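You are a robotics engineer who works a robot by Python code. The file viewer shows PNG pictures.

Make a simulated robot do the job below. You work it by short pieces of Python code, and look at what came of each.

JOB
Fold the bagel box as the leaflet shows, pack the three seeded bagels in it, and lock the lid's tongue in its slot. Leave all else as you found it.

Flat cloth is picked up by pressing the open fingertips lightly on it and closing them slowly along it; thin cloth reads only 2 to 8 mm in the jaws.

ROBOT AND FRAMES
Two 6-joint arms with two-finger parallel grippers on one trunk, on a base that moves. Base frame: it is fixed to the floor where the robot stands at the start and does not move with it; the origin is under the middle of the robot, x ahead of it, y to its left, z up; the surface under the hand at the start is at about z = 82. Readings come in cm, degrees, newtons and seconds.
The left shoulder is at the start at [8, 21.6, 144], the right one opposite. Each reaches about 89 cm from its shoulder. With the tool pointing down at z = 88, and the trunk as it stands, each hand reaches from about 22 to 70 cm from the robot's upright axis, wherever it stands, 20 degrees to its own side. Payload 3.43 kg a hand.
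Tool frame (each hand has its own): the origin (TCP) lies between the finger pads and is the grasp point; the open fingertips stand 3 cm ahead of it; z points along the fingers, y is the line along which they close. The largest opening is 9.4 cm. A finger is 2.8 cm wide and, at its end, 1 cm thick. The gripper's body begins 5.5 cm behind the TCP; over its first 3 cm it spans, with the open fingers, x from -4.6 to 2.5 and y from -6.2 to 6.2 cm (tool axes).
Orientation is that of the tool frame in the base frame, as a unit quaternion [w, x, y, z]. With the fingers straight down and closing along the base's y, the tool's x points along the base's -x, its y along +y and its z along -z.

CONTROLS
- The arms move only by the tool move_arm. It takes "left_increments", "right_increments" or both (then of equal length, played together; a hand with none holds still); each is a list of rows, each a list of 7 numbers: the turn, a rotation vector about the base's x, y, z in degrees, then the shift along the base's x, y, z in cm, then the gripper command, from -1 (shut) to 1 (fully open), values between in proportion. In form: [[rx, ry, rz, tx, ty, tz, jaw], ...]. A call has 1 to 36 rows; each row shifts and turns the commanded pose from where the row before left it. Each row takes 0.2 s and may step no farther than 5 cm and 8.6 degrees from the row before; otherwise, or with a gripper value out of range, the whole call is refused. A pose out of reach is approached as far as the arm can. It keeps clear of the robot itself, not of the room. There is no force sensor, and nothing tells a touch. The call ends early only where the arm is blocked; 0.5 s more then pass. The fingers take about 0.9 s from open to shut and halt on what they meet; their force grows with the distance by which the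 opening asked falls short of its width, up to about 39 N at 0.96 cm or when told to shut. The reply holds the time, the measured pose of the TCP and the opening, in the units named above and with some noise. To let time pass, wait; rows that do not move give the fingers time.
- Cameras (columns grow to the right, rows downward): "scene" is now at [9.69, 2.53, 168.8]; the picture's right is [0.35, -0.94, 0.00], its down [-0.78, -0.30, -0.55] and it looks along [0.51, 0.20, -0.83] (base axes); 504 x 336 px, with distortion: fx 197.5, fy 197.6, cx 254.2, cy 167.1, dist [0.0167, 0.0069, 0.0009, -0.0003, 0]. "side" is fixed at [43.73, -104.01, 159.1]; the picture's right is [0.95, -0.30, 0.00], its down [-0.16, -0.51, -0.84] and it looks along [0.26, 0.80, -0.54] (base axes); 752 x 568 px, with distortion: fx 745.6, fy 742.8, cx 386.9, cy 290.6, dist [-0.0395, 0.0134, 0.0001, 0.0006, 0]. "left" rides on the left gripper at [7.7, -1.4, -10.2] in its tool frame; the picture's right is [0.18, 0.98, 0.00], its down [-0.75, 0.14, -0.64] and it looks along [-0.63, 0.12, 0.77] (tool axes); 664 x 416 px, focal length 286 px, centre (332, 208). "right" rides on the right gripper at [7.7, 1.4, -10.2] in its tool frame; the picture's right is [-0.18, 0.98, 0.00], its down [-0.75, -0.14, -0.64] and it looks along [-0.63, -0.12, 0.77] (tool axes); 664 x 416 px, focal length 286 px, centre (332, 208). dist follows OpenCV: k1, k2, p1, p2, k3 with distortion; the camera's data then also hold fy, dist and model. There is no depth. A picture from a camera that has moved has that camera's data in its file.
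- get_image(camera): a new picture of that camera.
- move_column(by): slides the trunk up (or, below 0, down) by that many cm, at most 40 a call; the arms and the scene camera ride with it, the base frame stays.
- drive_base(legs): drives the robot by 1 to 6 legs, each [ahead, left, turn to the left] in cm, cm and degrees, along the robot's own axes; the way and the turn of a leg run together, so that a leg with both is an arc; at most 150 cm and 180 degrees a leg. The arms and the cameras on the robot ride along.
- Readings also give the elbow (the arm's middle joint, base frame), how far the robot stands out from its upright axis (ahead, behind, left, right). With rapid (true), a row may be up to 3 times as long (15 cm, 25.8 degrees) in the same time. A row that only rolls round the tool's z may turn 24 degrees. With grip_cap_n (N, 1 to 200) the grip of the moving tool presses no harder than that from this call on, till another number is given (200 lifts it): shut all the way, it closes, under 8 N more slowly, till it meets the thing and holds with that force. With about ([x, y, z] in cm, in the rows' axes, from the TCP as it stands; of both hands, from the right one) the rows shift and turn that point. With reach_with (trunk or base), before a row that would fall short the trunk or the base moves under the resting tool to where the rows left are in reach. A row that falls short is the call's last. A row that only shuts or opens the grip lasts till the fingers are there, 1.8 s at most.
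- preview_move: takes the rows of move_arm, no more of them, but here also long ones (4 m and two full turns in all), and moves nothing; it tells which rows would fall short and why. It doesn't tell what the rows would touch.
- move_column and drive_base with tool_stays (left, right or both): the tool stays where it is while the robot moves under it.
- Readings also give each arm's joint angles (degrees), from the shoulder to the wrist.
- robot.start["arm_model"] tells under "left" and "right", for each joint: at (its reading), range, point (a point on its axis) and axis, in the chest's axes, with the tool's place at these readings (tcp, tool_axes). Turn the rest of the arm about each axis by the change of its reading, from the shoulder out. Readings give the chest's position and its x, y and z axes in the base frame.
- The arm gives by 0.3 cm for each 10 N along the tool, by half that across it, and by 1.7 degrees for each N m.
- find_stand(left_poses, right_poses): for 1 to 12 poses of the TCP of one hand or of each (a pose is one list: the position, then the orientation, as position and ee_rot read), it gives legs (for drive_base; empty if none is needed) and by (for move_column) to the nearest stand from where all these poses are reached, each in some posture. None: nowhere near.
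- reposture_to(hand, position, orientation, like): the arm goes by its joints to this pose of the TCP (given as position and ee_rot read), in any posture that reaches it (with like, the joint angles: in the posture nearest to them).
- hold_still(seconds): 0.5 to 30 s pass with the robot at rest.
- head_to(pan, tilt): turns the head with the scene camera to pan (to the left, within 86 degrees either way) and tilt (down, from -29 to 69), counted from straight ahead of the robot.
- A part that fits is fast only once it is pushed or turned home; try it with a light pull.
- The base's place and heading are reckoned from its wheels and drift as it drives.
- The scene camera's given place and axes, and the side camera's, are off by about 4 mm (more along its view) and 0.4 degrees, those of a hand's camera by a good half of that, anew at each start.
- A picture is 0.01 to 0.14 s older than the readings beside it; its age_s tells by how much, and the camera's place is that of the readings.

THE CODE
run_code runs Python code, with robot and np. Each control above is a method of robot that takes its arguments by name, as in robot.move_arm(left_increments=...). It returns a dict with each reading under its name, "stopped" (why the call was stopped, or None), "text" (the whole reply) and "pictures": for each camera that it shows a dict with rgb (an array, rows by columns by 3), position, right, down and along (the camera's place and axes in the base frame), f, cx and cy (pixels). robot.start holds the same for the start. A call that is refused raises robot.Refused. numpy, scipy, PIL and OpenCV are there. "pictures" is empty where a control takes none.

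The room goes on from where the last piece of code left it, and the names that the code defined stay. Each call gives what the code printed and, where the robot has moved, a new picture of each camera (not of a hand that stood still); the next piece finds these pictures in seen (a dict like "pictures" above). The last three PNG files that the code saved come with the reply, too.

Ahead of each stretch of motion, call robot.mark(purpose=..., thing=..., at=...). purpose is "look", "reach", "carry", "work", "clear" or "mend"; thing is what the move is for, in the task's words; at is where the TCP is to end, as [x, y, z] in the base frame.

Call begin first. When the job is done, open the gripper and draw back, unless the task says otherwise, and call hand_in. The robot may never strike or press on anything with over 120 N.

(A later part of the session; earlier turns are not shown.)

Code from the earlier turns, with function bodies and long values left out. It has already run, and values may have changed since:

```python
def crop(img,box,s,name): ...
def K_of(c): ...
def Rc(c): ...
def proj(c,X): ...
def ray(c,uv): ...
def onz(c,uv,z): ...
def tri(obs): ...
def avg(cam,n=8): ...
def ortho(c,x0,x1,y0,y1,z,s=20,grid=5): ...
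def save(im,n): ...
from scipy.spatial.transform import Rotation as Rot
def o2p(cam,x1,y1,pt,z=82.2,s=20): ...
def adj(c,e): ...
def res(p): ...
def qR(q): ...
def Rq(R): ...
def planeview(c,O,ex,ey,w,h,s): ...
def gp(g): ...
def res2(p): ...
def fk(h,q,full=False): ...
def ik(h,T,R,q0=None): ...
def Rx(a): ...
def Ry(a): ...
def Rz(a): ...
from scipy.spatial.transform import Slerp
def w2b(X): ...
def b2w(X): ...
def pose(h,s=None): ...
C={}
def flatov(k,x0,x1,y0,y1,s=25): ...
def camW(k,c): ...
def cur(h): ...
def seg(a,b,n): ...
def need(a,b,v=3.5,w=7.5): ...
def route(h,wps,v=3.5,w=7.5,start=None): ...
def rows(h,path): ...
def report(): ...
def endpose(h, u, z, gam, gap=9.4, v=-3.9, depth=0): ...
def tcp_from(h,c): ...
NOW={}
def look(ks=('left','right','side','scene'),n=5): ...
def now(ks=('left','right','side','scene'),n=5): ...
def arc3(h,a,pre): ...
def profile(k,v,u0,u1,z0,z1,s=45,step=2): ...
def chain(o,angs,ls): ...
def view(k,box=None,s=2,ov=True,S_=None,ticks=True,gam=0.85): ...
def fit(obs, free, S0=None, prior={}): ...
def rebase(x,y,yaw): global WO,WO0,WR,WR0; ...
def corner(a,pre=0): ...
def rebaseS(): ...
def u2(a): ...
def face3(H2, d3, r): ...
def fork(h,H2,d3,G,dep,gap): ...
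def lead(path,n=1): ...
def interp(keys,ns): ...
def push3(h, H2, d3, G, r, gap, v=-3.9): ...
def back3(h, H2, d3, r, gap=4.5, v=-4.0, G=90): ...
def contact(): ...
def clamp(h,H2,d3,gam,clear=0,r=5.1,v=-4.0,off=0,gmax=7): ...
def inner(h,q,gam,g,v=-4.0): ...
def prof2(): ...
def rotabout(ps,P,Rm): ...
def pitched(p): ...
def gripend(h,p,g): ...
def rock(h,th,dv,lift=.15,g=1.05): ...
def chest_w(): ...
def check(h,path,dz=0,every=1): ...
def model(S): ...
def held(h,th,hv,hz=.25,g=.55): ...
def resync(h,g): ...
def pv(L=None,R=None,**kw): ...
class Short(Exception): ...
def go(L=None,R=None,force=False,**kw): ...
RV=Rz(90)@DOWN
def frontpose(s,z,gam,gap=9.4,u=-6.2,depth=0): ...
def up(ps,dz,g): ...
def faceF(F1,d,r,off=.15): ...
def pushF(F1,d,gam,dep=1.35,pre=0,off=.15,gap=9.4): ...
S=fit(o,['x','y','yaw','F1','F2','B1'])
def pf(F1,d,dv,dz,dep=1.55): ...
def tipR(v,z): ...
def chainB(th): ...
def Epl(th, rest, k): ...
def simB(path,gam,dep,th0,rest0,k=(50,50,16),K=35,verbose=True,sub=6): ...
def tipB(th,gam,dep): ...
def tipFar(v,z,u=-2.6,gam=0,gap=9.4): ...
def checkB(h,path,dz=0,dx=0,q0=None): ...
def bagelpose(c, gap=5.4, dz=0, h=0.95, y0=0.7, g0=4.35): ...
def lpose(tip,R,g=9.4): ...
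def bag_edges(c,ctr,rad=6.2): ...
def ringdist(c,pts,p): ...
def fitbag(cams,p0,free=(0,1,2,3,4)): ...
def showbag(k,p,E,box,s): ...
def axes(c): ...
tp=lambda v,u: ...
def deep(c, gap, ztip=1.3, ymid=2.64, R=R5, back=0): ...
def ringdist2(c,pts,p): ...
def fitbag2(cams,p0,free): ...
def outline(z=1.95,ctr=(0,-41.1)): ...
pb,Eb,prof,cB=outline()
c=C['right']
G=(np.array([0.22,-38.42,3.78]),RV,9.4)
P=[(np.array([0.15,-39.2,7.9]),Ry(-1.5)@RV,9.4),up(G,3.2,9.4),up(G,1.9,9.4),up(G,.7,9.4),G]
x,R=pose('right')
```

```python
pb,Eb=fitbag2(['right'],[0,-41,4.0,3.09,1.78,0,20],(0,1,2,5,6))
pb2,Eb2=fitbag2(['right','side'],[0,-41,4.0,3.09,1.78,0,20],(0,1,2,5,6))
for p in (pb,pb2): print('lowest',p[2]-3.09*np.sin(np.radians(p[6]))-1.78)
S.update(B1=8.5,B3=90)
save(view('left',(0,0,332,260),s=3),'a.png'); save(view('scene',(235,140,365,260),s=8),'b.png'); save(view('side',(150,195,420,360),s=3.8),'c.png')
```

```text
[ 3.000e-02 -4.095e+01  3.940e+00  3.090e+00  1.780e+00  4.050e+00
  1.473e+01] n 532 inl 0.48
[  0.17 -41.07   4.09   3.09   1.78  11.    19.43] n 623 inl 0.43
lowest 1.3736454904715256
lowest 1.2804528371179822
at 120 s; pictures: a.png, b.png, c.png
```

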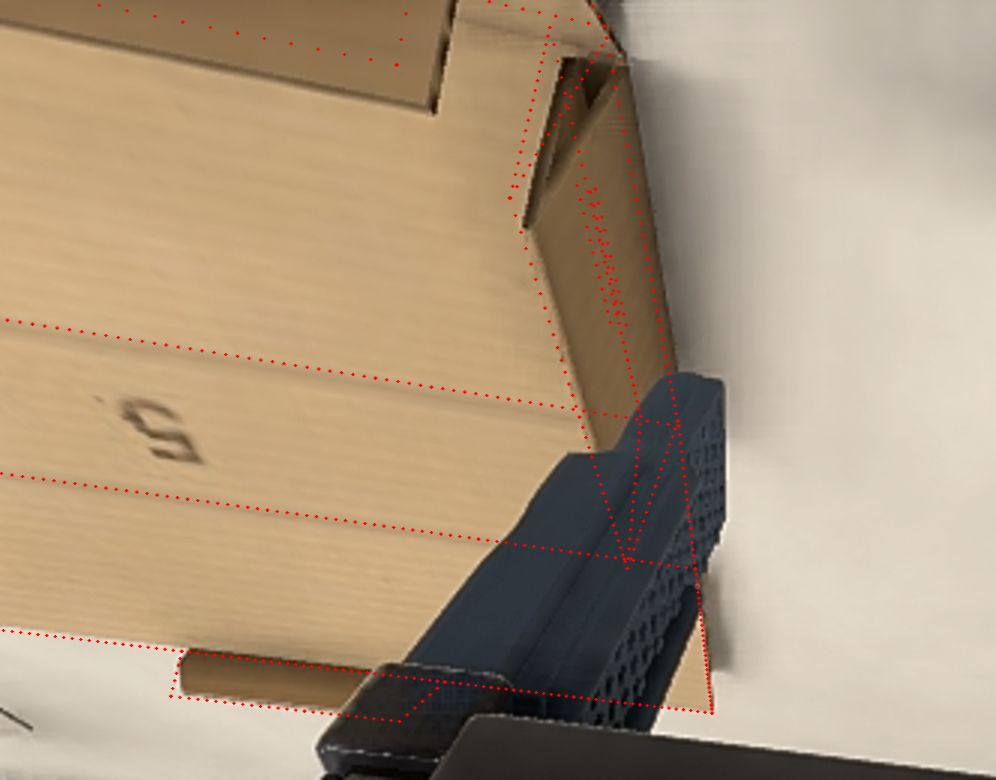

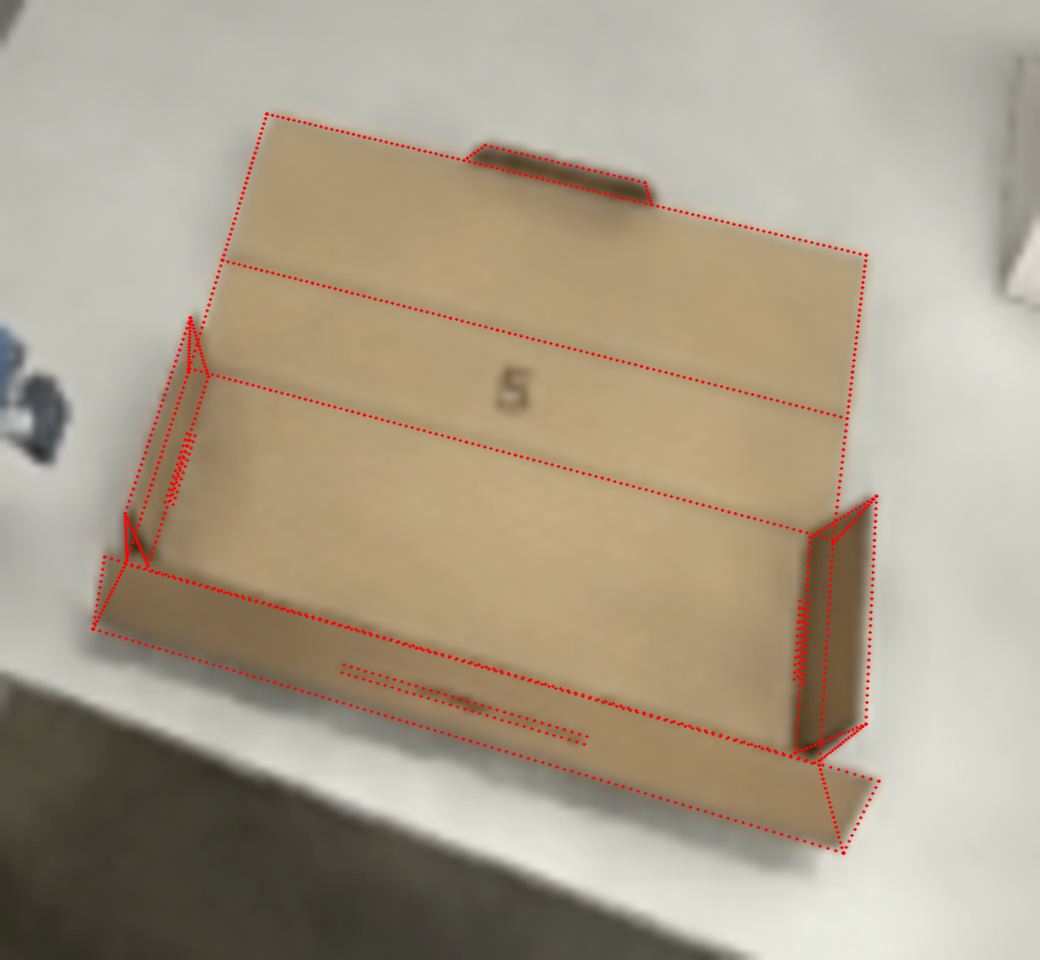

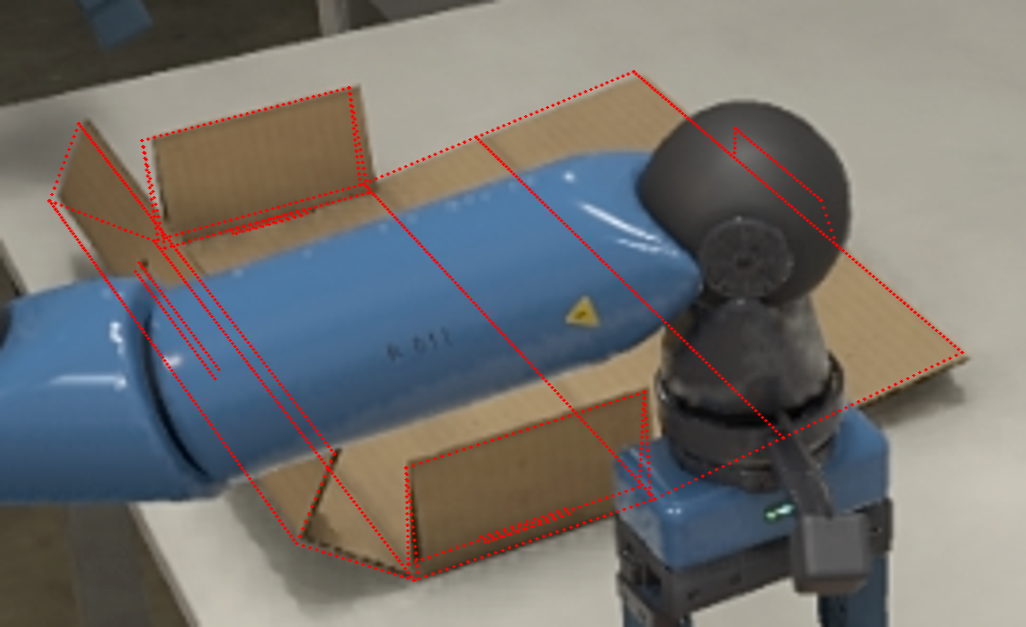

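```python
S4=fit([('left','F2L',(434,111)),('left','LMF',(525,229)),('left','B2L',(714,711)),('left','F0L',(626,58)),('side','LMF',(151,141)),('side','LMB',(359,87)),('side','RMF',(409,465)),('side','F0R',(416,578)),('side','B2R',(969,357)),('side','F2R',(338,452)),('side','F1R',(303,540))],['x','y','yaw','F1','F2','B1'])
S.update(S4)
def smooth(wps,vmax=3.6,acc=1.1,start=None,h='right'):
    # rows along a rounded polyline through the waypoints, easing in and out
    K=[start or cur(h)]+list(wps); X=np.array([k[0] for k in K]); d=np.r_[0,np.cumsum(np.linalg.norm(np.diff(X,axis=0),axis=1))]
    from scipy.interpolate import PchipInterpolator as Pc
    fx=Pc(d,X); sl=Slerp(d,Rot.from_matrix([k[1] for k in K])); L=d[-1]
    for n in range(2,80):
        v=np.minimum(vmax,acc*np.minimum(np.arange(1,n+1)-.3,np.arange(n,0,-1)-.3))
        if v.sum()>=L: break
    s=np.minimum(np.cumsum(v)*L/v.sum(),L)
    return [(fx(a),sl(a).as_matrix(),float(np.interp(a,d,[k[2] for k in K]))) for a in s]
def carry(u,v,g,zend=7.0):
    x=cur('right')[0]; T=lambda t:Ry(-t)@RV
    return smooth([(np.array([x[0],x[1]+2.5,11.5]),T(7),g),(np.array([.4,-29,14.3]),T(13),g),(np.array([.4,min(-11.5,u-3.5),14.3]),T(13),g)]+
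                  ([(np.array([v,u-4,13]),T(10),g)] if u>0 else [])+[(np.array([v,u-.3,10]),T(4),g),(np.array([v,u,zend]),RV,g)])
Q,_=model(S); print(Q['LIF'],Q['LIB'],Q['RIF'],Q['RIB'])
P=carry(13.6,.55,7.0); check('right',P,every=3); print(len(P))
go(None,P)
now(n=8); save(view('right',s=1.6),'c.png'); save(view('left',(0,0,332,260),s=3),'a.png')
pb,Eb=fitbag2(['right'],[.4,11,4.0,3.09,1.78,0,20],(0,1,2,5,6))
```

```text
{'x': 0.43, 'y': 0.14, 'yaw': -0.53, 'F1': 37.34, 'F2': 83.03, 'B1': 7.17} res [-0.1 -0.   1.7  0.1 -0.2  0.  -2.4 -0.2  0.1 -1.4 -0.2 -0.8  0.2 -0.5
  0.4 -0.7 -0.3  0.1  0.3 -0.4 -1.  -0.1]
[-5.25360001 17.94630246  0.2       ] [ 6.44590835 17.83904535  0.2       ] [ -5.57903826 -17.55220582   0.2       ] [  6.1204701  -17.65946293   0.2       ]
0 [  0.2 -38.2   8. ] [  25.   16.   95.    1. -110. -119.] 0.0 cam z 18.2
3 [  0.3 -32.7  13.4] [  20.   11.  112.    4. -113. -112.] 0.0 cam z 23.3
6 [  0.4 -22.4  14.3] [   6.    6.  120.    2. -113.  -99.] 0.0 cam z 24.0
9 [  0.4 -12.   14.3] [ -11.    6.  120.   -2. -113.  -84.] 0.0 cam z 24.0
12 [ 0.5 -1.4 14.1] [ -27.   10.  114.   -5. -113.  -69.] 0.0 cam z 23.8
15 [ 0.5  8.7 13.1] [ -39.   18.  102.   -6. -111.  -58.] 0.0 cam z 23.0
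18 [ 0.6 13.6  7.8] [ -41.   24.   83.   -1. -106.  -53.] 0.0 cam z 18.1
19 [ 0.6 13.6  7. ] [ -41.   24.   81.    0. -105.  -53.] 0.0 cam z 17.3
20
t 124.6 chest [10.71, 12.79, 136.32]
left at [-5.82 26.91 13.53] err [ 0.1  -0.09  0.18] rot err [0.6 0.1 0.1] gap 9.42 / 9.4 q [4.9, -12.6, 0.0, 136.7, -0.5, -106.3, -0.9]
right at [ 0.65 13.88  7.12] err [0.1  0.28 0.12] rot err [0.  0.2 0.1] gap 7.14 / 7.0 q [-41.6, 24.6, 0.0, 80.2, 0.0, -104.9, -52.5]
left tcp [-5.68 27.08 13.37] err [0.24 0.08 0.01] rot [0.72 0.17 0.23] tip+y [-4.78 31.83 10.57] tip-y [-4.75 22.41 10.45]
right tcp [ 0.5  13.84  6.95] err [-0.05  0.24 -0.05] rot [ 0.15  0.02 -0.12] tip+y [-3.08 13.86  3.96] tip-y [ 4.06 13.84  3.95]
[  0.09   8.81   7.03   3.09   1.78  57.57 -77.98] n 393 inl 0.51
at 125 s; pictures: scene, right, side, c.png, a.png
```

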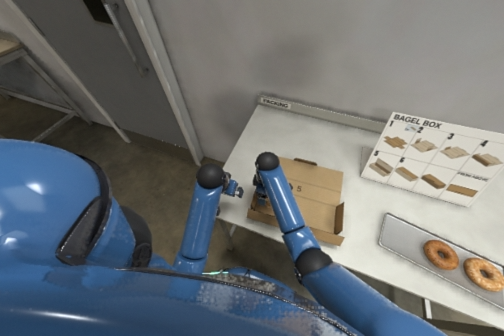

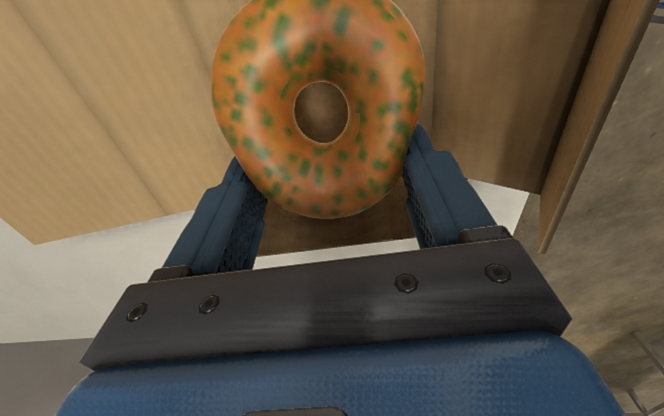

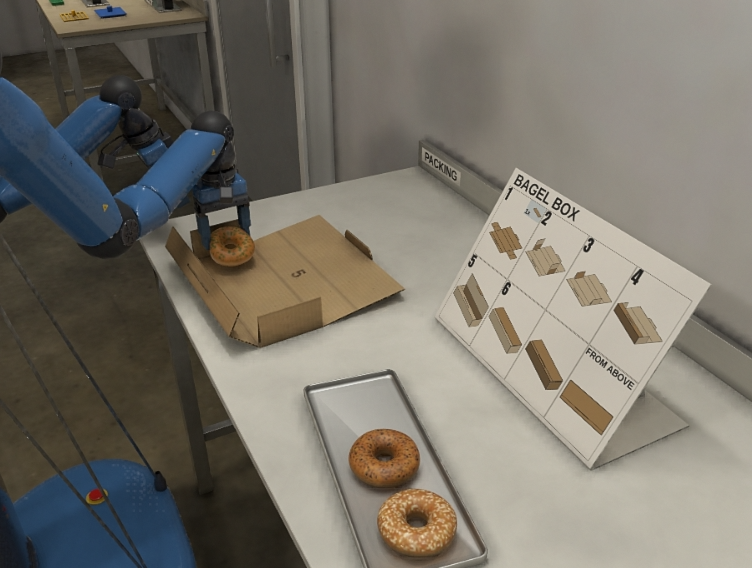

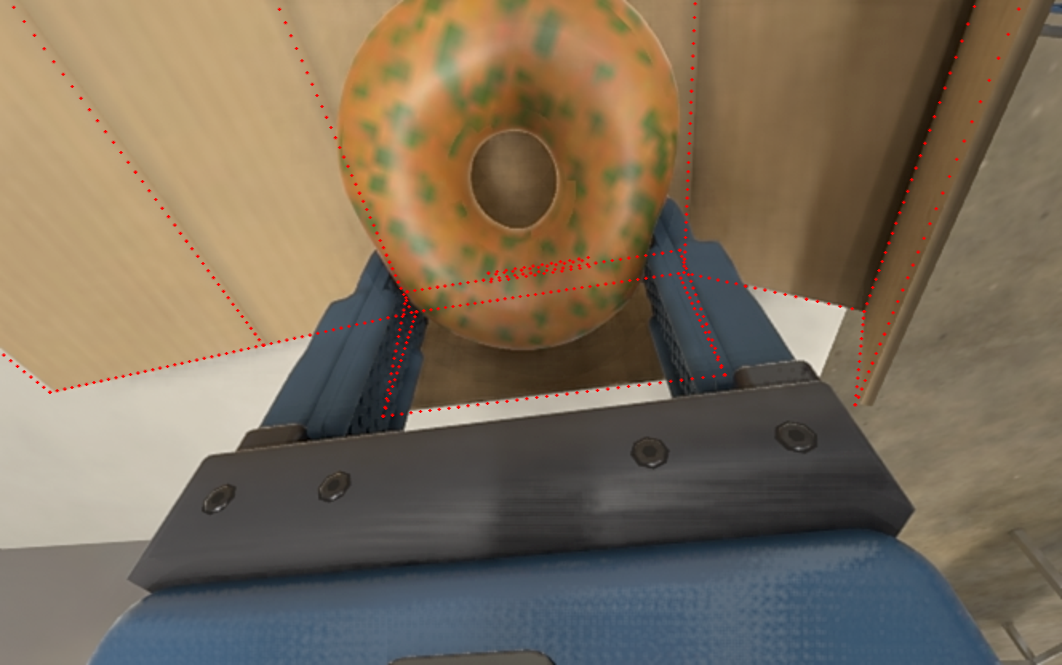

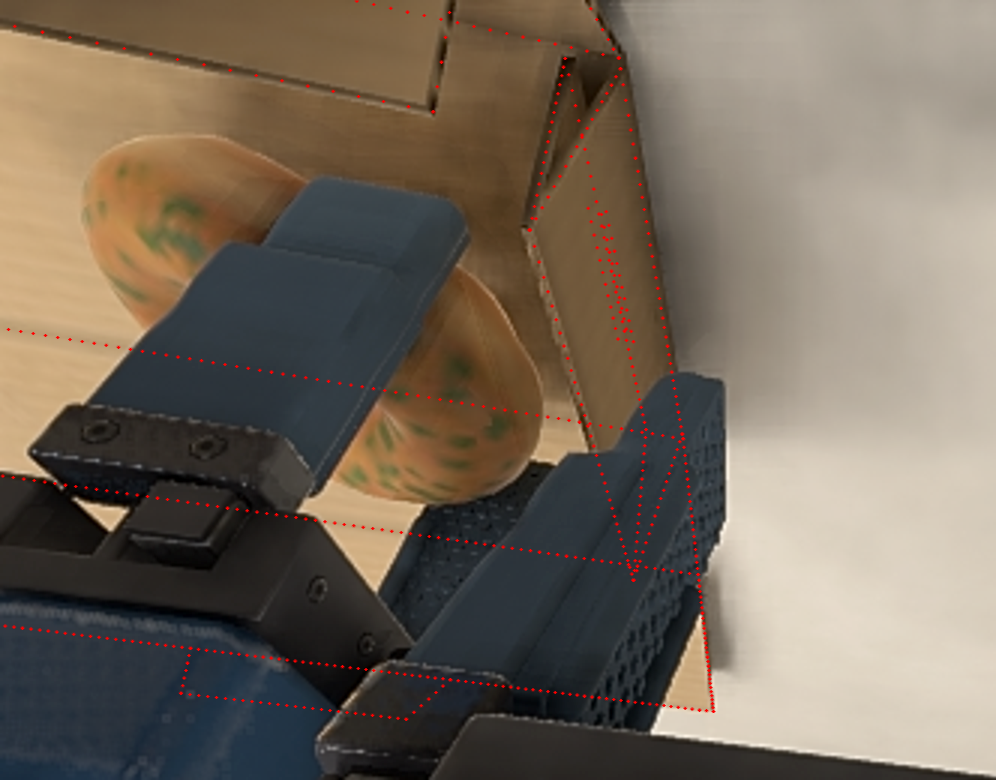

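```python
G=(np.array([.6,13.6,3.95]),RV,7.0)
robot.mark(purpose='carry',thing='first seeded bagel',at=list(w2b(G[0])))
go(None,[up(G,1.9,7.0),up(G,.8,7.0),G])
robot.mark(purpose='clear',thing='first seeded bagel',at=list(w2b(G[0]+[0,.4,5])))
go(None,[(G[0],RV,9.4)],grip_cap_n=30)
RT=Rz(-12.4)@RV; eu=Rz(-12.4)@np.array([0,1.,0])
def above(c): return (np.array([c[0],c[1],8.4])+2.6*eu,Rz(-12.4)@Ry(-3)@RV,9.4)
def fetch(c):
    x=cur('right')[0]; T=lambda t,y=0:Rz(y)@Ry(-t)@RV
    return smooth([(x+[0,.45,1.6],RV,9.4),(x+[0,.45,4.2],T(2),9.4),(np.array([.4,x[1]-3,11.6]),T(8),9.4),(np.array([0,-22,12.2]),T(10,-3),9.4),(np.array([c[0]+1.5,c[1]+10,10.8]),T(7,-11),9.4),above(c)],vmax=4.6,acc=1.4)
c2=np.array([-2.36,-52.7]); P=fetch(c2); check('right',P,every=4)
robot.mark(purpose='reach',thing='second seeded bagel',at=list(w2b(above(c2)[0]-[0,0,4.6])))
go(None,P)
now(n=8); pb,Eb,prof,cB=outline(ctr=c2)
save(showbag('right',pb,Eb,(180,0,490,230),3.4),'b.png'); save(view('left',(0,0,332,260),s=3),'a.png')
```

```text
t 126.0 chest [10.7, 12.81, 136.32]
left at [-5.83 26.92 13.53] err [ 0.1  -0.08  0.18] rot err [0.6 0.1 0.1] gap 9.42 / 9.4 q [4.9, -12.6, 0.0, 136.7, -0.5, -106.3, -0.9]
right at [ 0.69 13.75  3.93] err [ 0.09  0.15 -0.02] rot err [0.  0.  0.1] gap 7.14 / 7.0 q [-41.4, 24.1, 0.0, 75.5, 0.0, -99.6, -52.7]
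t 126.7 chest [10.7, 12.8, 136.32]
left at [-5.83 26.91 13.53] err [ 0.09 -0.09  0.18] rot err [0.6 0.1 0.1] gap 9.42 / 9.4 q [4.9, -12.6, 0.0, 136.7, -0.5, -106.3, -0.9]
right at [ 0.63 13.74  3.96] err [0.03 0.14 0.01] rot err [0.  0.  0.1] gap 9.39 / 9.4 q [-41.5, 24.0, 0.0, 75.7, 0.0, -99.7, -52.6]
0 [ 0.6 13.9  4.8] [ -42.   24.   77.    0. -101.  -53.] 0.0 cam z 15.1
4 [ 0.3  5.1 11.9] [ -35.   15.  104.   -5. -111.  -61.] 0.0 cam z 21.8
8 [  0.1 -12.9  12.2] [ -10.    6.  116.   -1. -113.  -83.] 0.0 cam z 22.1
12 [ -0.2 -30.8  11.9] [  17.    9.  112.    2. -112. -104.] 0.0 cam z 21.9
16 [ -1.4 -47.2   9.6] [  36.   21.   91.    2. -107. -117.] 0.0 cam z 19.7
18 [ -1.8 -50.2   8.4] [  38.   24.   84.    2. -105. -120.] 0.0 cam z 18.6
t 131.1 chest [10.7, 12.79, 136.32]
left at [-5.83 26.91 13.53] err [ 0.09 -0.09  0.18] rot err [0.6 0.1 0.1] gap 9.42 / 9.4 q [4.9, -12.6, 0.0, 136.7, -0.5, -106.3, -0.9]
right at [ -1.79 -49.81   8.55] err [0.01 0.35 0.15] rot err [-0.   0.1  0. ] gap 9.39 / 9.4 q [38.0, 23.3, 0.0, 84.9, 1.5, -105.6, -119.3]
left tcp [-5.69 27.06 13.37] err [0.24 0.06 0.02] rot [0.73 0.16 0.22] tip+y [-4.79 31.81 10.58] tip-y [-4.75 22.39 10.46]
right tcp [ -1.88 -49.75   8.37] err [-0.08  0.41 -0.03] rot [ 0.21  0.04 -0.07] tip+y [ -6.31 -48.76   5.14] tip-y [  2.85 -50.79   5.61]
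[ -2.32 -52.15   1.95   3.09   1.78] n 449 inl 0.84
radius by direction [4.85 4.87 4.88 4.87 4.85 4.85 4.88 4.91 4.91 4.9  4.86 4.83 4.8  4.81
 4.84 4.9  4.88 4.85 4.85 4.85 4.88 4.91 4.56 4.25 4.1  4.08 4.15 4.4
 4.8  4.91 4.91 4.89 4.83 4.81 4.79 4.81]
diameters [9.7  9.72 9.76 9.78 9.42 9.1  8.98 8.99 9.06 9.3  9.66 9.75 9.71 9.69
 9.68 9.71 9.67 9.66]
centre in command frame [ -2.24 -52.56] off [-0.08  0.41 -0.03]
at 131 s; pictures: scene, right, side, b.png, a.png
```

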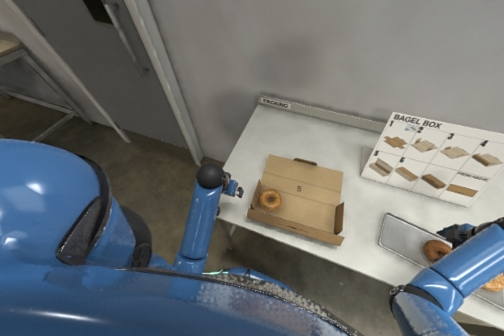

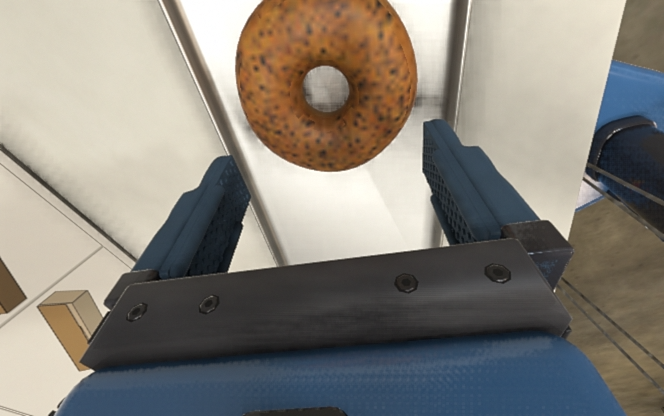

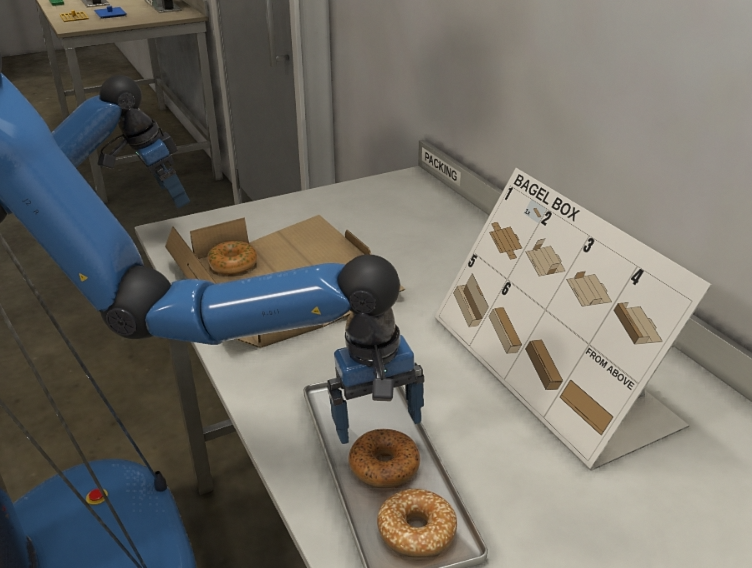

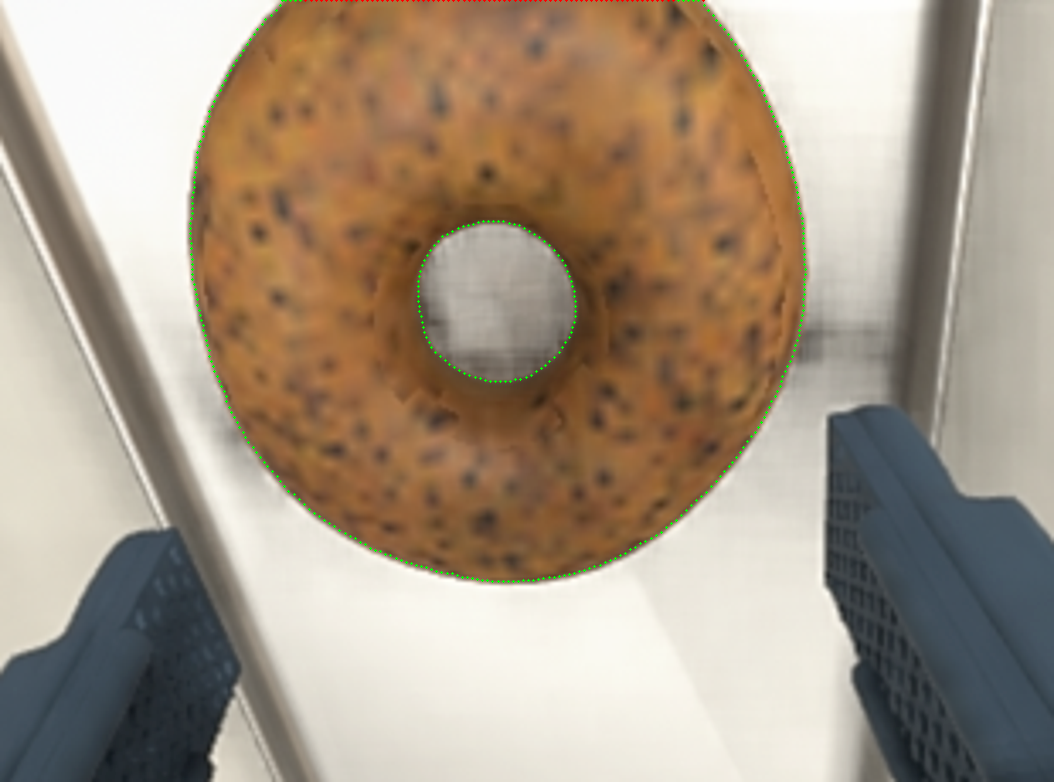

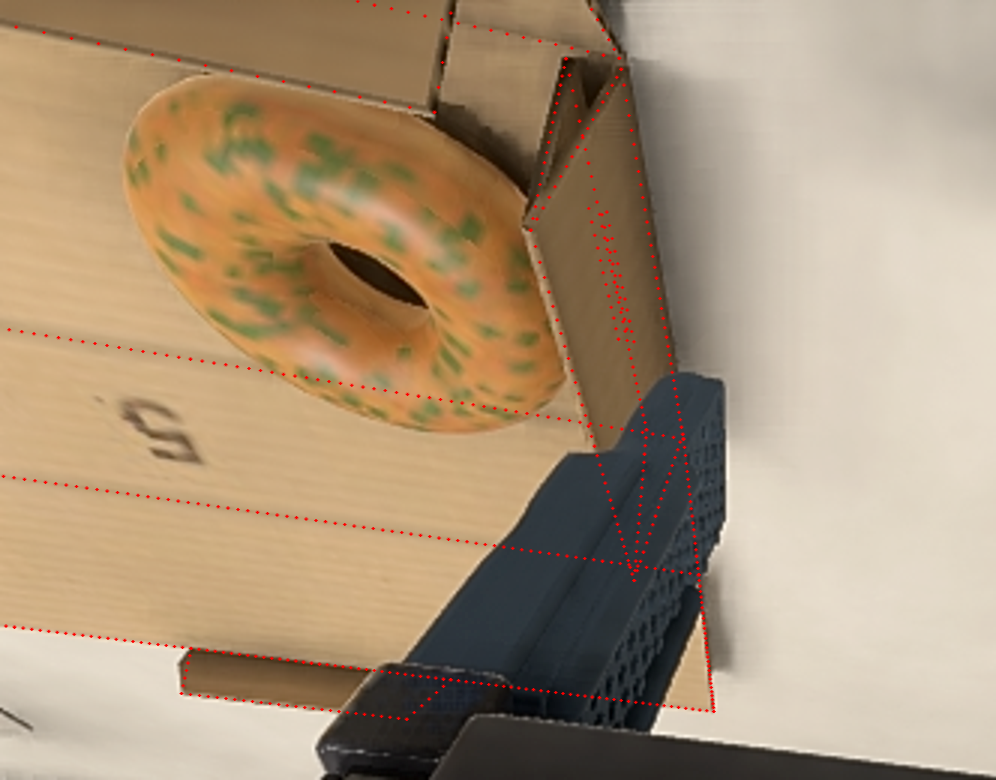

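```python
def pick(cm,name,u):
    G=(np.r_[cm[:2],3.76]+3.08*eu-[-.06,.25,0],RT,9.4)
    robot.mark(purpose='reach',thing=name,at=list(w2b(G[0])))
    go(None,[up(G,3.3,9.4),up(G,1.9,9.4),up(G,.7,9.4),G])
    x,R=pose('right')
    assert x[2]-G[0][2]<.3
    go(None,[(G[0],RT,8.2),(G[0],RT,7.05)],grip_cap_n=8)
    robot.mark(purpose='carry',thing=name,at=list(w2b([.5,u,3.95])))
    go(None,[up(G,.6,7.05),up(G,1.8,7.05),up(G,3.6,7.05)])
    return G
G=pick(pb,'second seeded bagel',3.1)
now(n=8); save(view('right',(152,0,482,270),s=3,ov=False),'c.png'); save(view('side',(315,380,455,510),s=7,ov=False),'a.png')
pb2,Eb2=fitbag2(['right'],[pb[0],pb[1],4.0,3.09,1.78,0,20],(0,1,2,5,6))
```

```text
t 132.3 chest [10.72, 12.79, 136.32]
left at [-5.82 26.91 13.53] err [ 0.1  -0.09  0.18] rot err [0.6 0.1 0.1] gap 9.42 / 9.4 q [4.9, -12.6, 0.0, 136.7, -0.5, -106.3, -0.9]
right at [ -1.56 -49.15   3.89] err [0.04 0.24 0.13] rot err [ 0.2 -0.  -0.1] gap 9.39 / 9.4 q [36.9, 23.4, 0.0, 76.2, 0.1, -99.7, -118.6]
t 134.9 chest [10.71, 12.78, 136.32]
left at [-5.83 26.9  13.54] err [ 0.1  -0.1   0.19] rot err [0.6 0.1 0.1] gap 9.42 / 9.4 q [4.9, -12.6, 0.0, 136.7, -0.5, -106.3, -0.9]
right at [ -1.55 -49.16   3.92] err [0.05 0.24 0.16] rot err [ 0.3  0.  -0.1] gap 7.11 / 7.05 q [36.8, 23.5, 0.0, 76.2, 0.1, -99.8, -118.6]
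t 136.0 chest [10.7, 12.78, 136.32]
left at [-5.84 26.9  13.54] err [ 0.09 -0.1   0.19] rot err [0.6 0.1 0.1] gap 9.42 / 9.4 q [4.9, -12.6, 0.0, 136.7, -0.5, -106.3, -0.9]
right at [ -1.71 -49.26   7.44] err [-0.11  0.13  0.08] rot err [ 0.2 -0.  -0.1] gap 7.1 / 7.05 q [36.9, 24.0, 0.0, 81.8, 0.1, -105.9, -118.6]
left tcp [-5.68 27.04 13.37] err [0.25 0.04 0.02] rot [0.75 0.17 0.22] tip+y [-4.78 31.79 10.58] tip-y [-4.74 22.37 10.45]
right tcp [ -1.81 -49.42   7.22] err [-0.22 -0.02 -0.14] rot [ 0.35  0.05 -0.03] tip+y [ -5.28 -48.64   4.22] tip-y [  1.65 -50.16   4.21]
[ -2.15 -52.43   4.28   3.09   1.78   9.74  22.65] n 561 inl 0.55
at 136 s; pictures: scene, right, side, c.png, a.png
```

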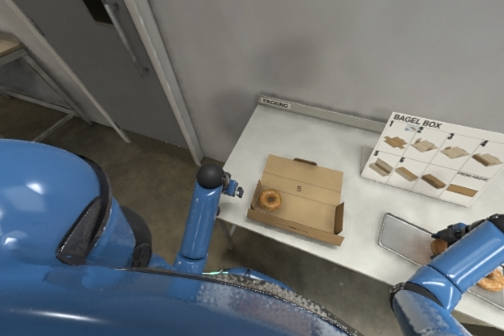

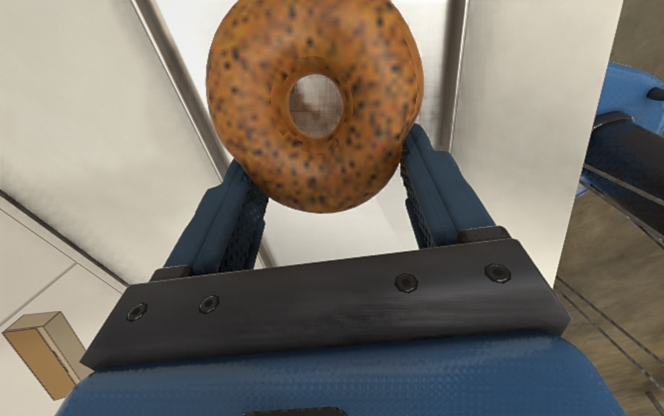

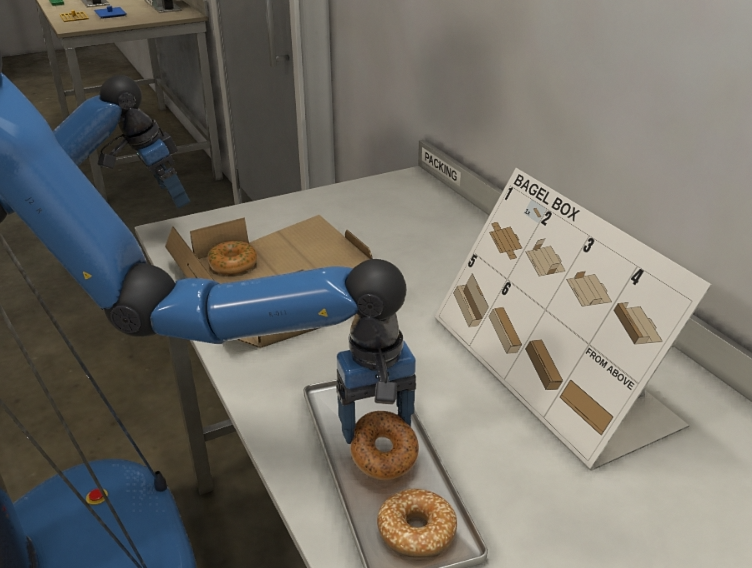

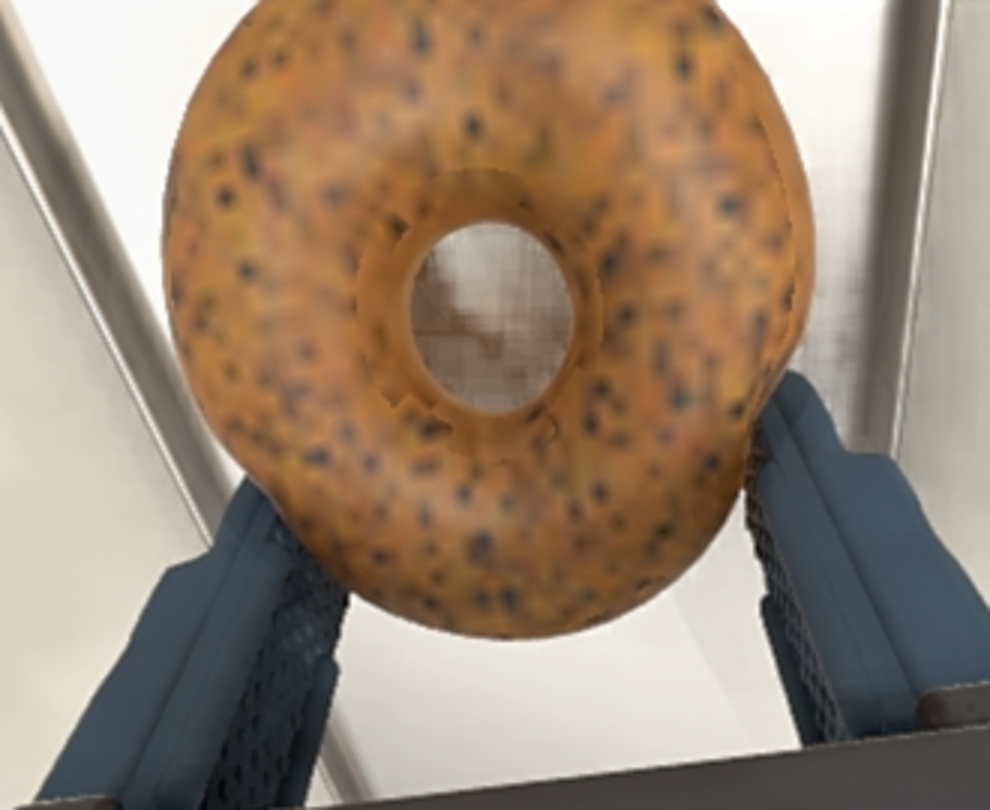

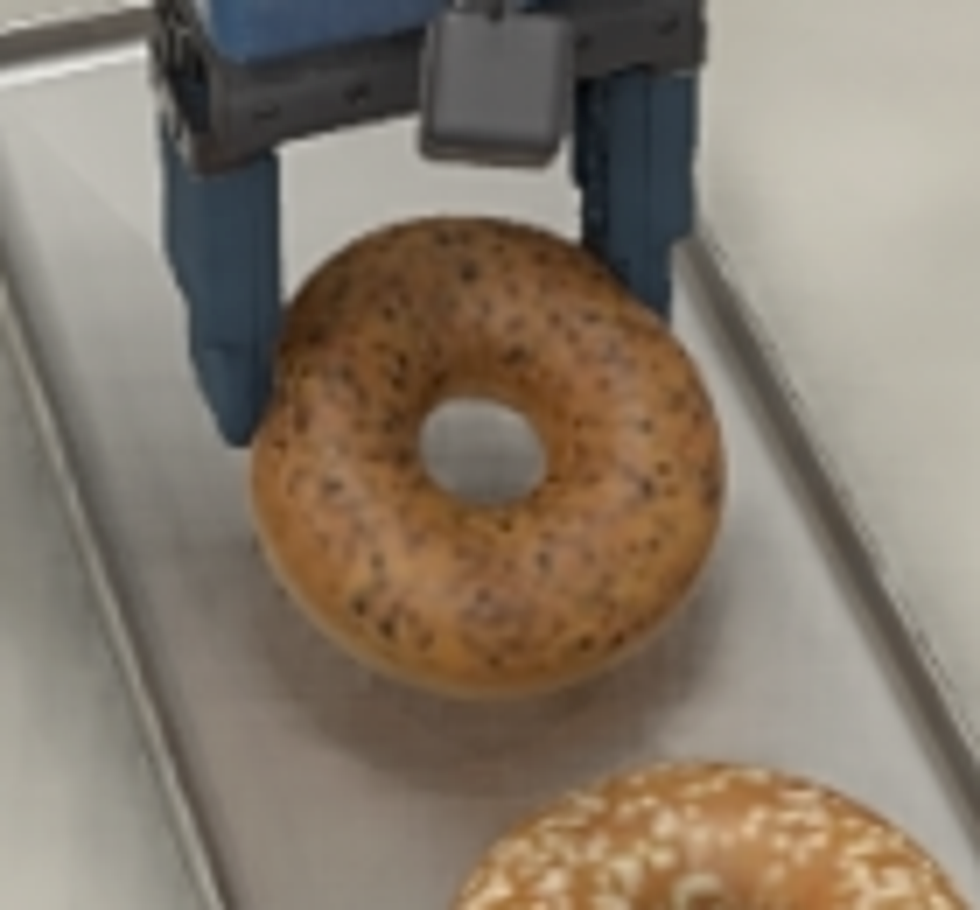

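```python
def carry(u,v,g):
    x=cur('right')[0]; T=lambda t,y=0:Rz(y)@Ry(-t)@RV
    W=[(np.array([x[0]+.5,x[1]+3,10.8]),T(6,-11),g),(np.array([0,-32,14.2]),T(12,-4),g),(np.array([.4,-19,14.4]),T(13),g)]
    if u>0: W+=[(np.array([v,u-5,13.6]),T(11),g),(np.array([v,u-.5,10]),T(4),g)]
    else: W+=[(np.array([v,u-1.5,14.2]),T(13),g),(np.array([v,u+.3,11.5]),T(7),g)]
    return smooth(W+[(np.array([v,u,6.8]),RV,g),(np.array([v,u,3.95]),RV,g)],vmax=3.8,acc=.9)
P=carry(3.05,.45,7.05); check('right',P,every=4)
go(None,P)
G=P[-1]
robot.mark(purpose='clear',thing='second seeded bagel',at=list(w2b(G[0]+[0,.4,5])))
go(None,[(G[0],RV,9.4)],grip_cap_n=30)
now(('right',),n=4); save(view('right',s=1.6),'c.png')
c3=np.array([-4.45,-64.15]); P=fetch(c3); check('right',P,every=4)
robot.mark(purpose='reach',thing='third seeded bagel',at=list(w2b(above(c3)[0]-[0,0,4.6])))
go(None,P)
now(n=8); pb,Eb,prof,cB=outline(ctr=c3)
save(showbag('right',pb,Eb,(180,0,490,230),3.4),'b.png'); save(view('scene',(235,140,365,260),s=8),'a.png')
```

```text
0 [ -1.5 -49.    7.9] [  37.   24.   83.    0. -106. -119.] 0.0 cam z 18.2
4 [ -0.5 -39.9  13.1] [  29.   15.  105.    4. -112. -113.] 0.0 cam z 23.0
8 [  0.3 -24.6  14.4] [   9.    7.  119.    3. -113. -100.] 0.0 cam z 24.1
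12 [ 0.4 -9.1 14.2] [ -16.    7.  118.   -3. -114.  -79.] 0.0 cam z 23.9
16 [0.4 2.9 8.6] [ -31.   15.   98.   -1. -111.  -64.] 0.0 cam z 18.8
19 [0.4 3.  4. ] [ -30.   14.   90.    0. -104.  -64.] 0.0 cam z 14.2
t 140.5 chest [10.7, 12.81, 136.32]
left at [-5.83 26.92 13.53] err [ 0.1  -0.08  0.18] rot err [0.6 0.1 0.1] gap 9.42 / 9.4 q [4.9, -12.6, 0.0, 136.7, -0.5, -106.3, -0.9]
right at [0.31 3.3  4.08] err [-0.14  0.25  0.13] rot err [0.  0.2 0.1] gap 7.1 / 7.05 q [-30.8, 14.4, 0.0, 90.0, 0.0, -104.4, -63.4]
t 141.3 chest [10.7, 12.79, 136.32]
left at [-5.82 26.91 13.53] err [ 0.1  -0.09  0.18] rot err [0.6 0.1 0.1] gap 9.42 / 9.4 q [4.9, -12.6, 0.0, 136.7, -0.5, -106.3, -0.9]
right at [0.33 3.28 4.06] err [-0.12  0.23  0.11] rot err [0.  0.2 0.1] gap 9.39 / 9.4 q [-30.8, 14.4, 0.0, 89.9, 0.0, -104.3, -63.5]
left tcp [-5.68 27.04 13.37] err [0.25 0.04 0.02] rot [0.75 0.17 0.22] tip+y [-4.78 31.79 10.58] tip-y [-4.74 22.37 10.45]
right tcp [0.27 3.16 3.81] err [-0.18  0.11 -0.14] rot [0.07 0.16 0.1 ] tip+y [-4.43  3.16  0.82] tip-y [4.96 3.17 0.8 ]
0 [0.5 3.4 4.9] [ -31.   15.   91.    0. -106.  -63.] 0.0 cam z 15.1
4 [ 0.3 -5.9 11.9] [ -20.    8.  113.   -3. -113.  -74.] 0.0 cam z 21.9
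8 [ -0.1 -24.3  12.2] [   8.    6.  116.    2. -112.  -98.] 0.0 cam z 22.1
12 [ -1.6 -42.1  11.7] [  32.   15.  103.    4. -111. -116.] 0.0 cam z 21.6
16 [ -3.5 -58.6   9.6] [  47.   32.   73.    3. -101. -128.] 0.0 cam z 19.7
18 [ -3.9 -61.6   8.4] [  49.   36.   63.    2.  -97. -130.] 0.0 cam z 18.6
t 145.5 chest [10.7, 12.79, 136.32]
left at [-5.84 26.9  13.54] err [ 0.09 -0.1   0.19] rot err [0.6 0.1 0.1] gap 9.42 / 9.4 q [4.9, -12.6, 0.0, 136.7, -0.4, -106.3, -0.9]
right at [ -4.14 -61.3    8.33] err [-0.25  0.31 -0.07] rot err [0.3 0.3 0.4] gap 9.39 / 9.4 q [48.3, 36.0, 0.0, 63.3, 1.9, -97.5, -130.1]
left tcp [-5.7  27.06 13.37] err [0.23 0.06 0.02] rot [0.73 0.16 0.22] tip+y [-4.8  31.81 10.58] tip-y [-4.76 22.39 10.46]
right tcp [ -4.1  -61.38   8.25] err [-0.21  0.23 -0.15] rot [0.51 0.35 0.35] tip+y [ -8.55 -60.41   5.05] tip-y [  0.62 -62.37   5.46]
[ -4.64 -63.9    1.95   3.09   1.78] n 558 inl 0.59
radius by direction [4.9  4.87 4.83 4.83 4.85 4.87 4.9  4.89 4.89 4.88 4.9  4.94 4.96 4.97
 4.95 4.94 4.9  4.86 4.86 4.89 4.89 4.87 4.41 4.16  nan  nan 4.08 4.23
 4.63 4.99 4.97 4.93 4.95 4.94 4.96 4.94]
diameters [9.77 9.75 9.72 9.7  9.26 9.03  nan  nan 8.97 9.11 9.54 9.93 9.93 9.9
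 9.89 9.88 9.86 9.8 ]
centre in command frame [ -4.43 -64.13] off [-0.21  0.23 -0.15]
at 146 s; pictures: scene, right, side, c.png, b.png, a.png
```

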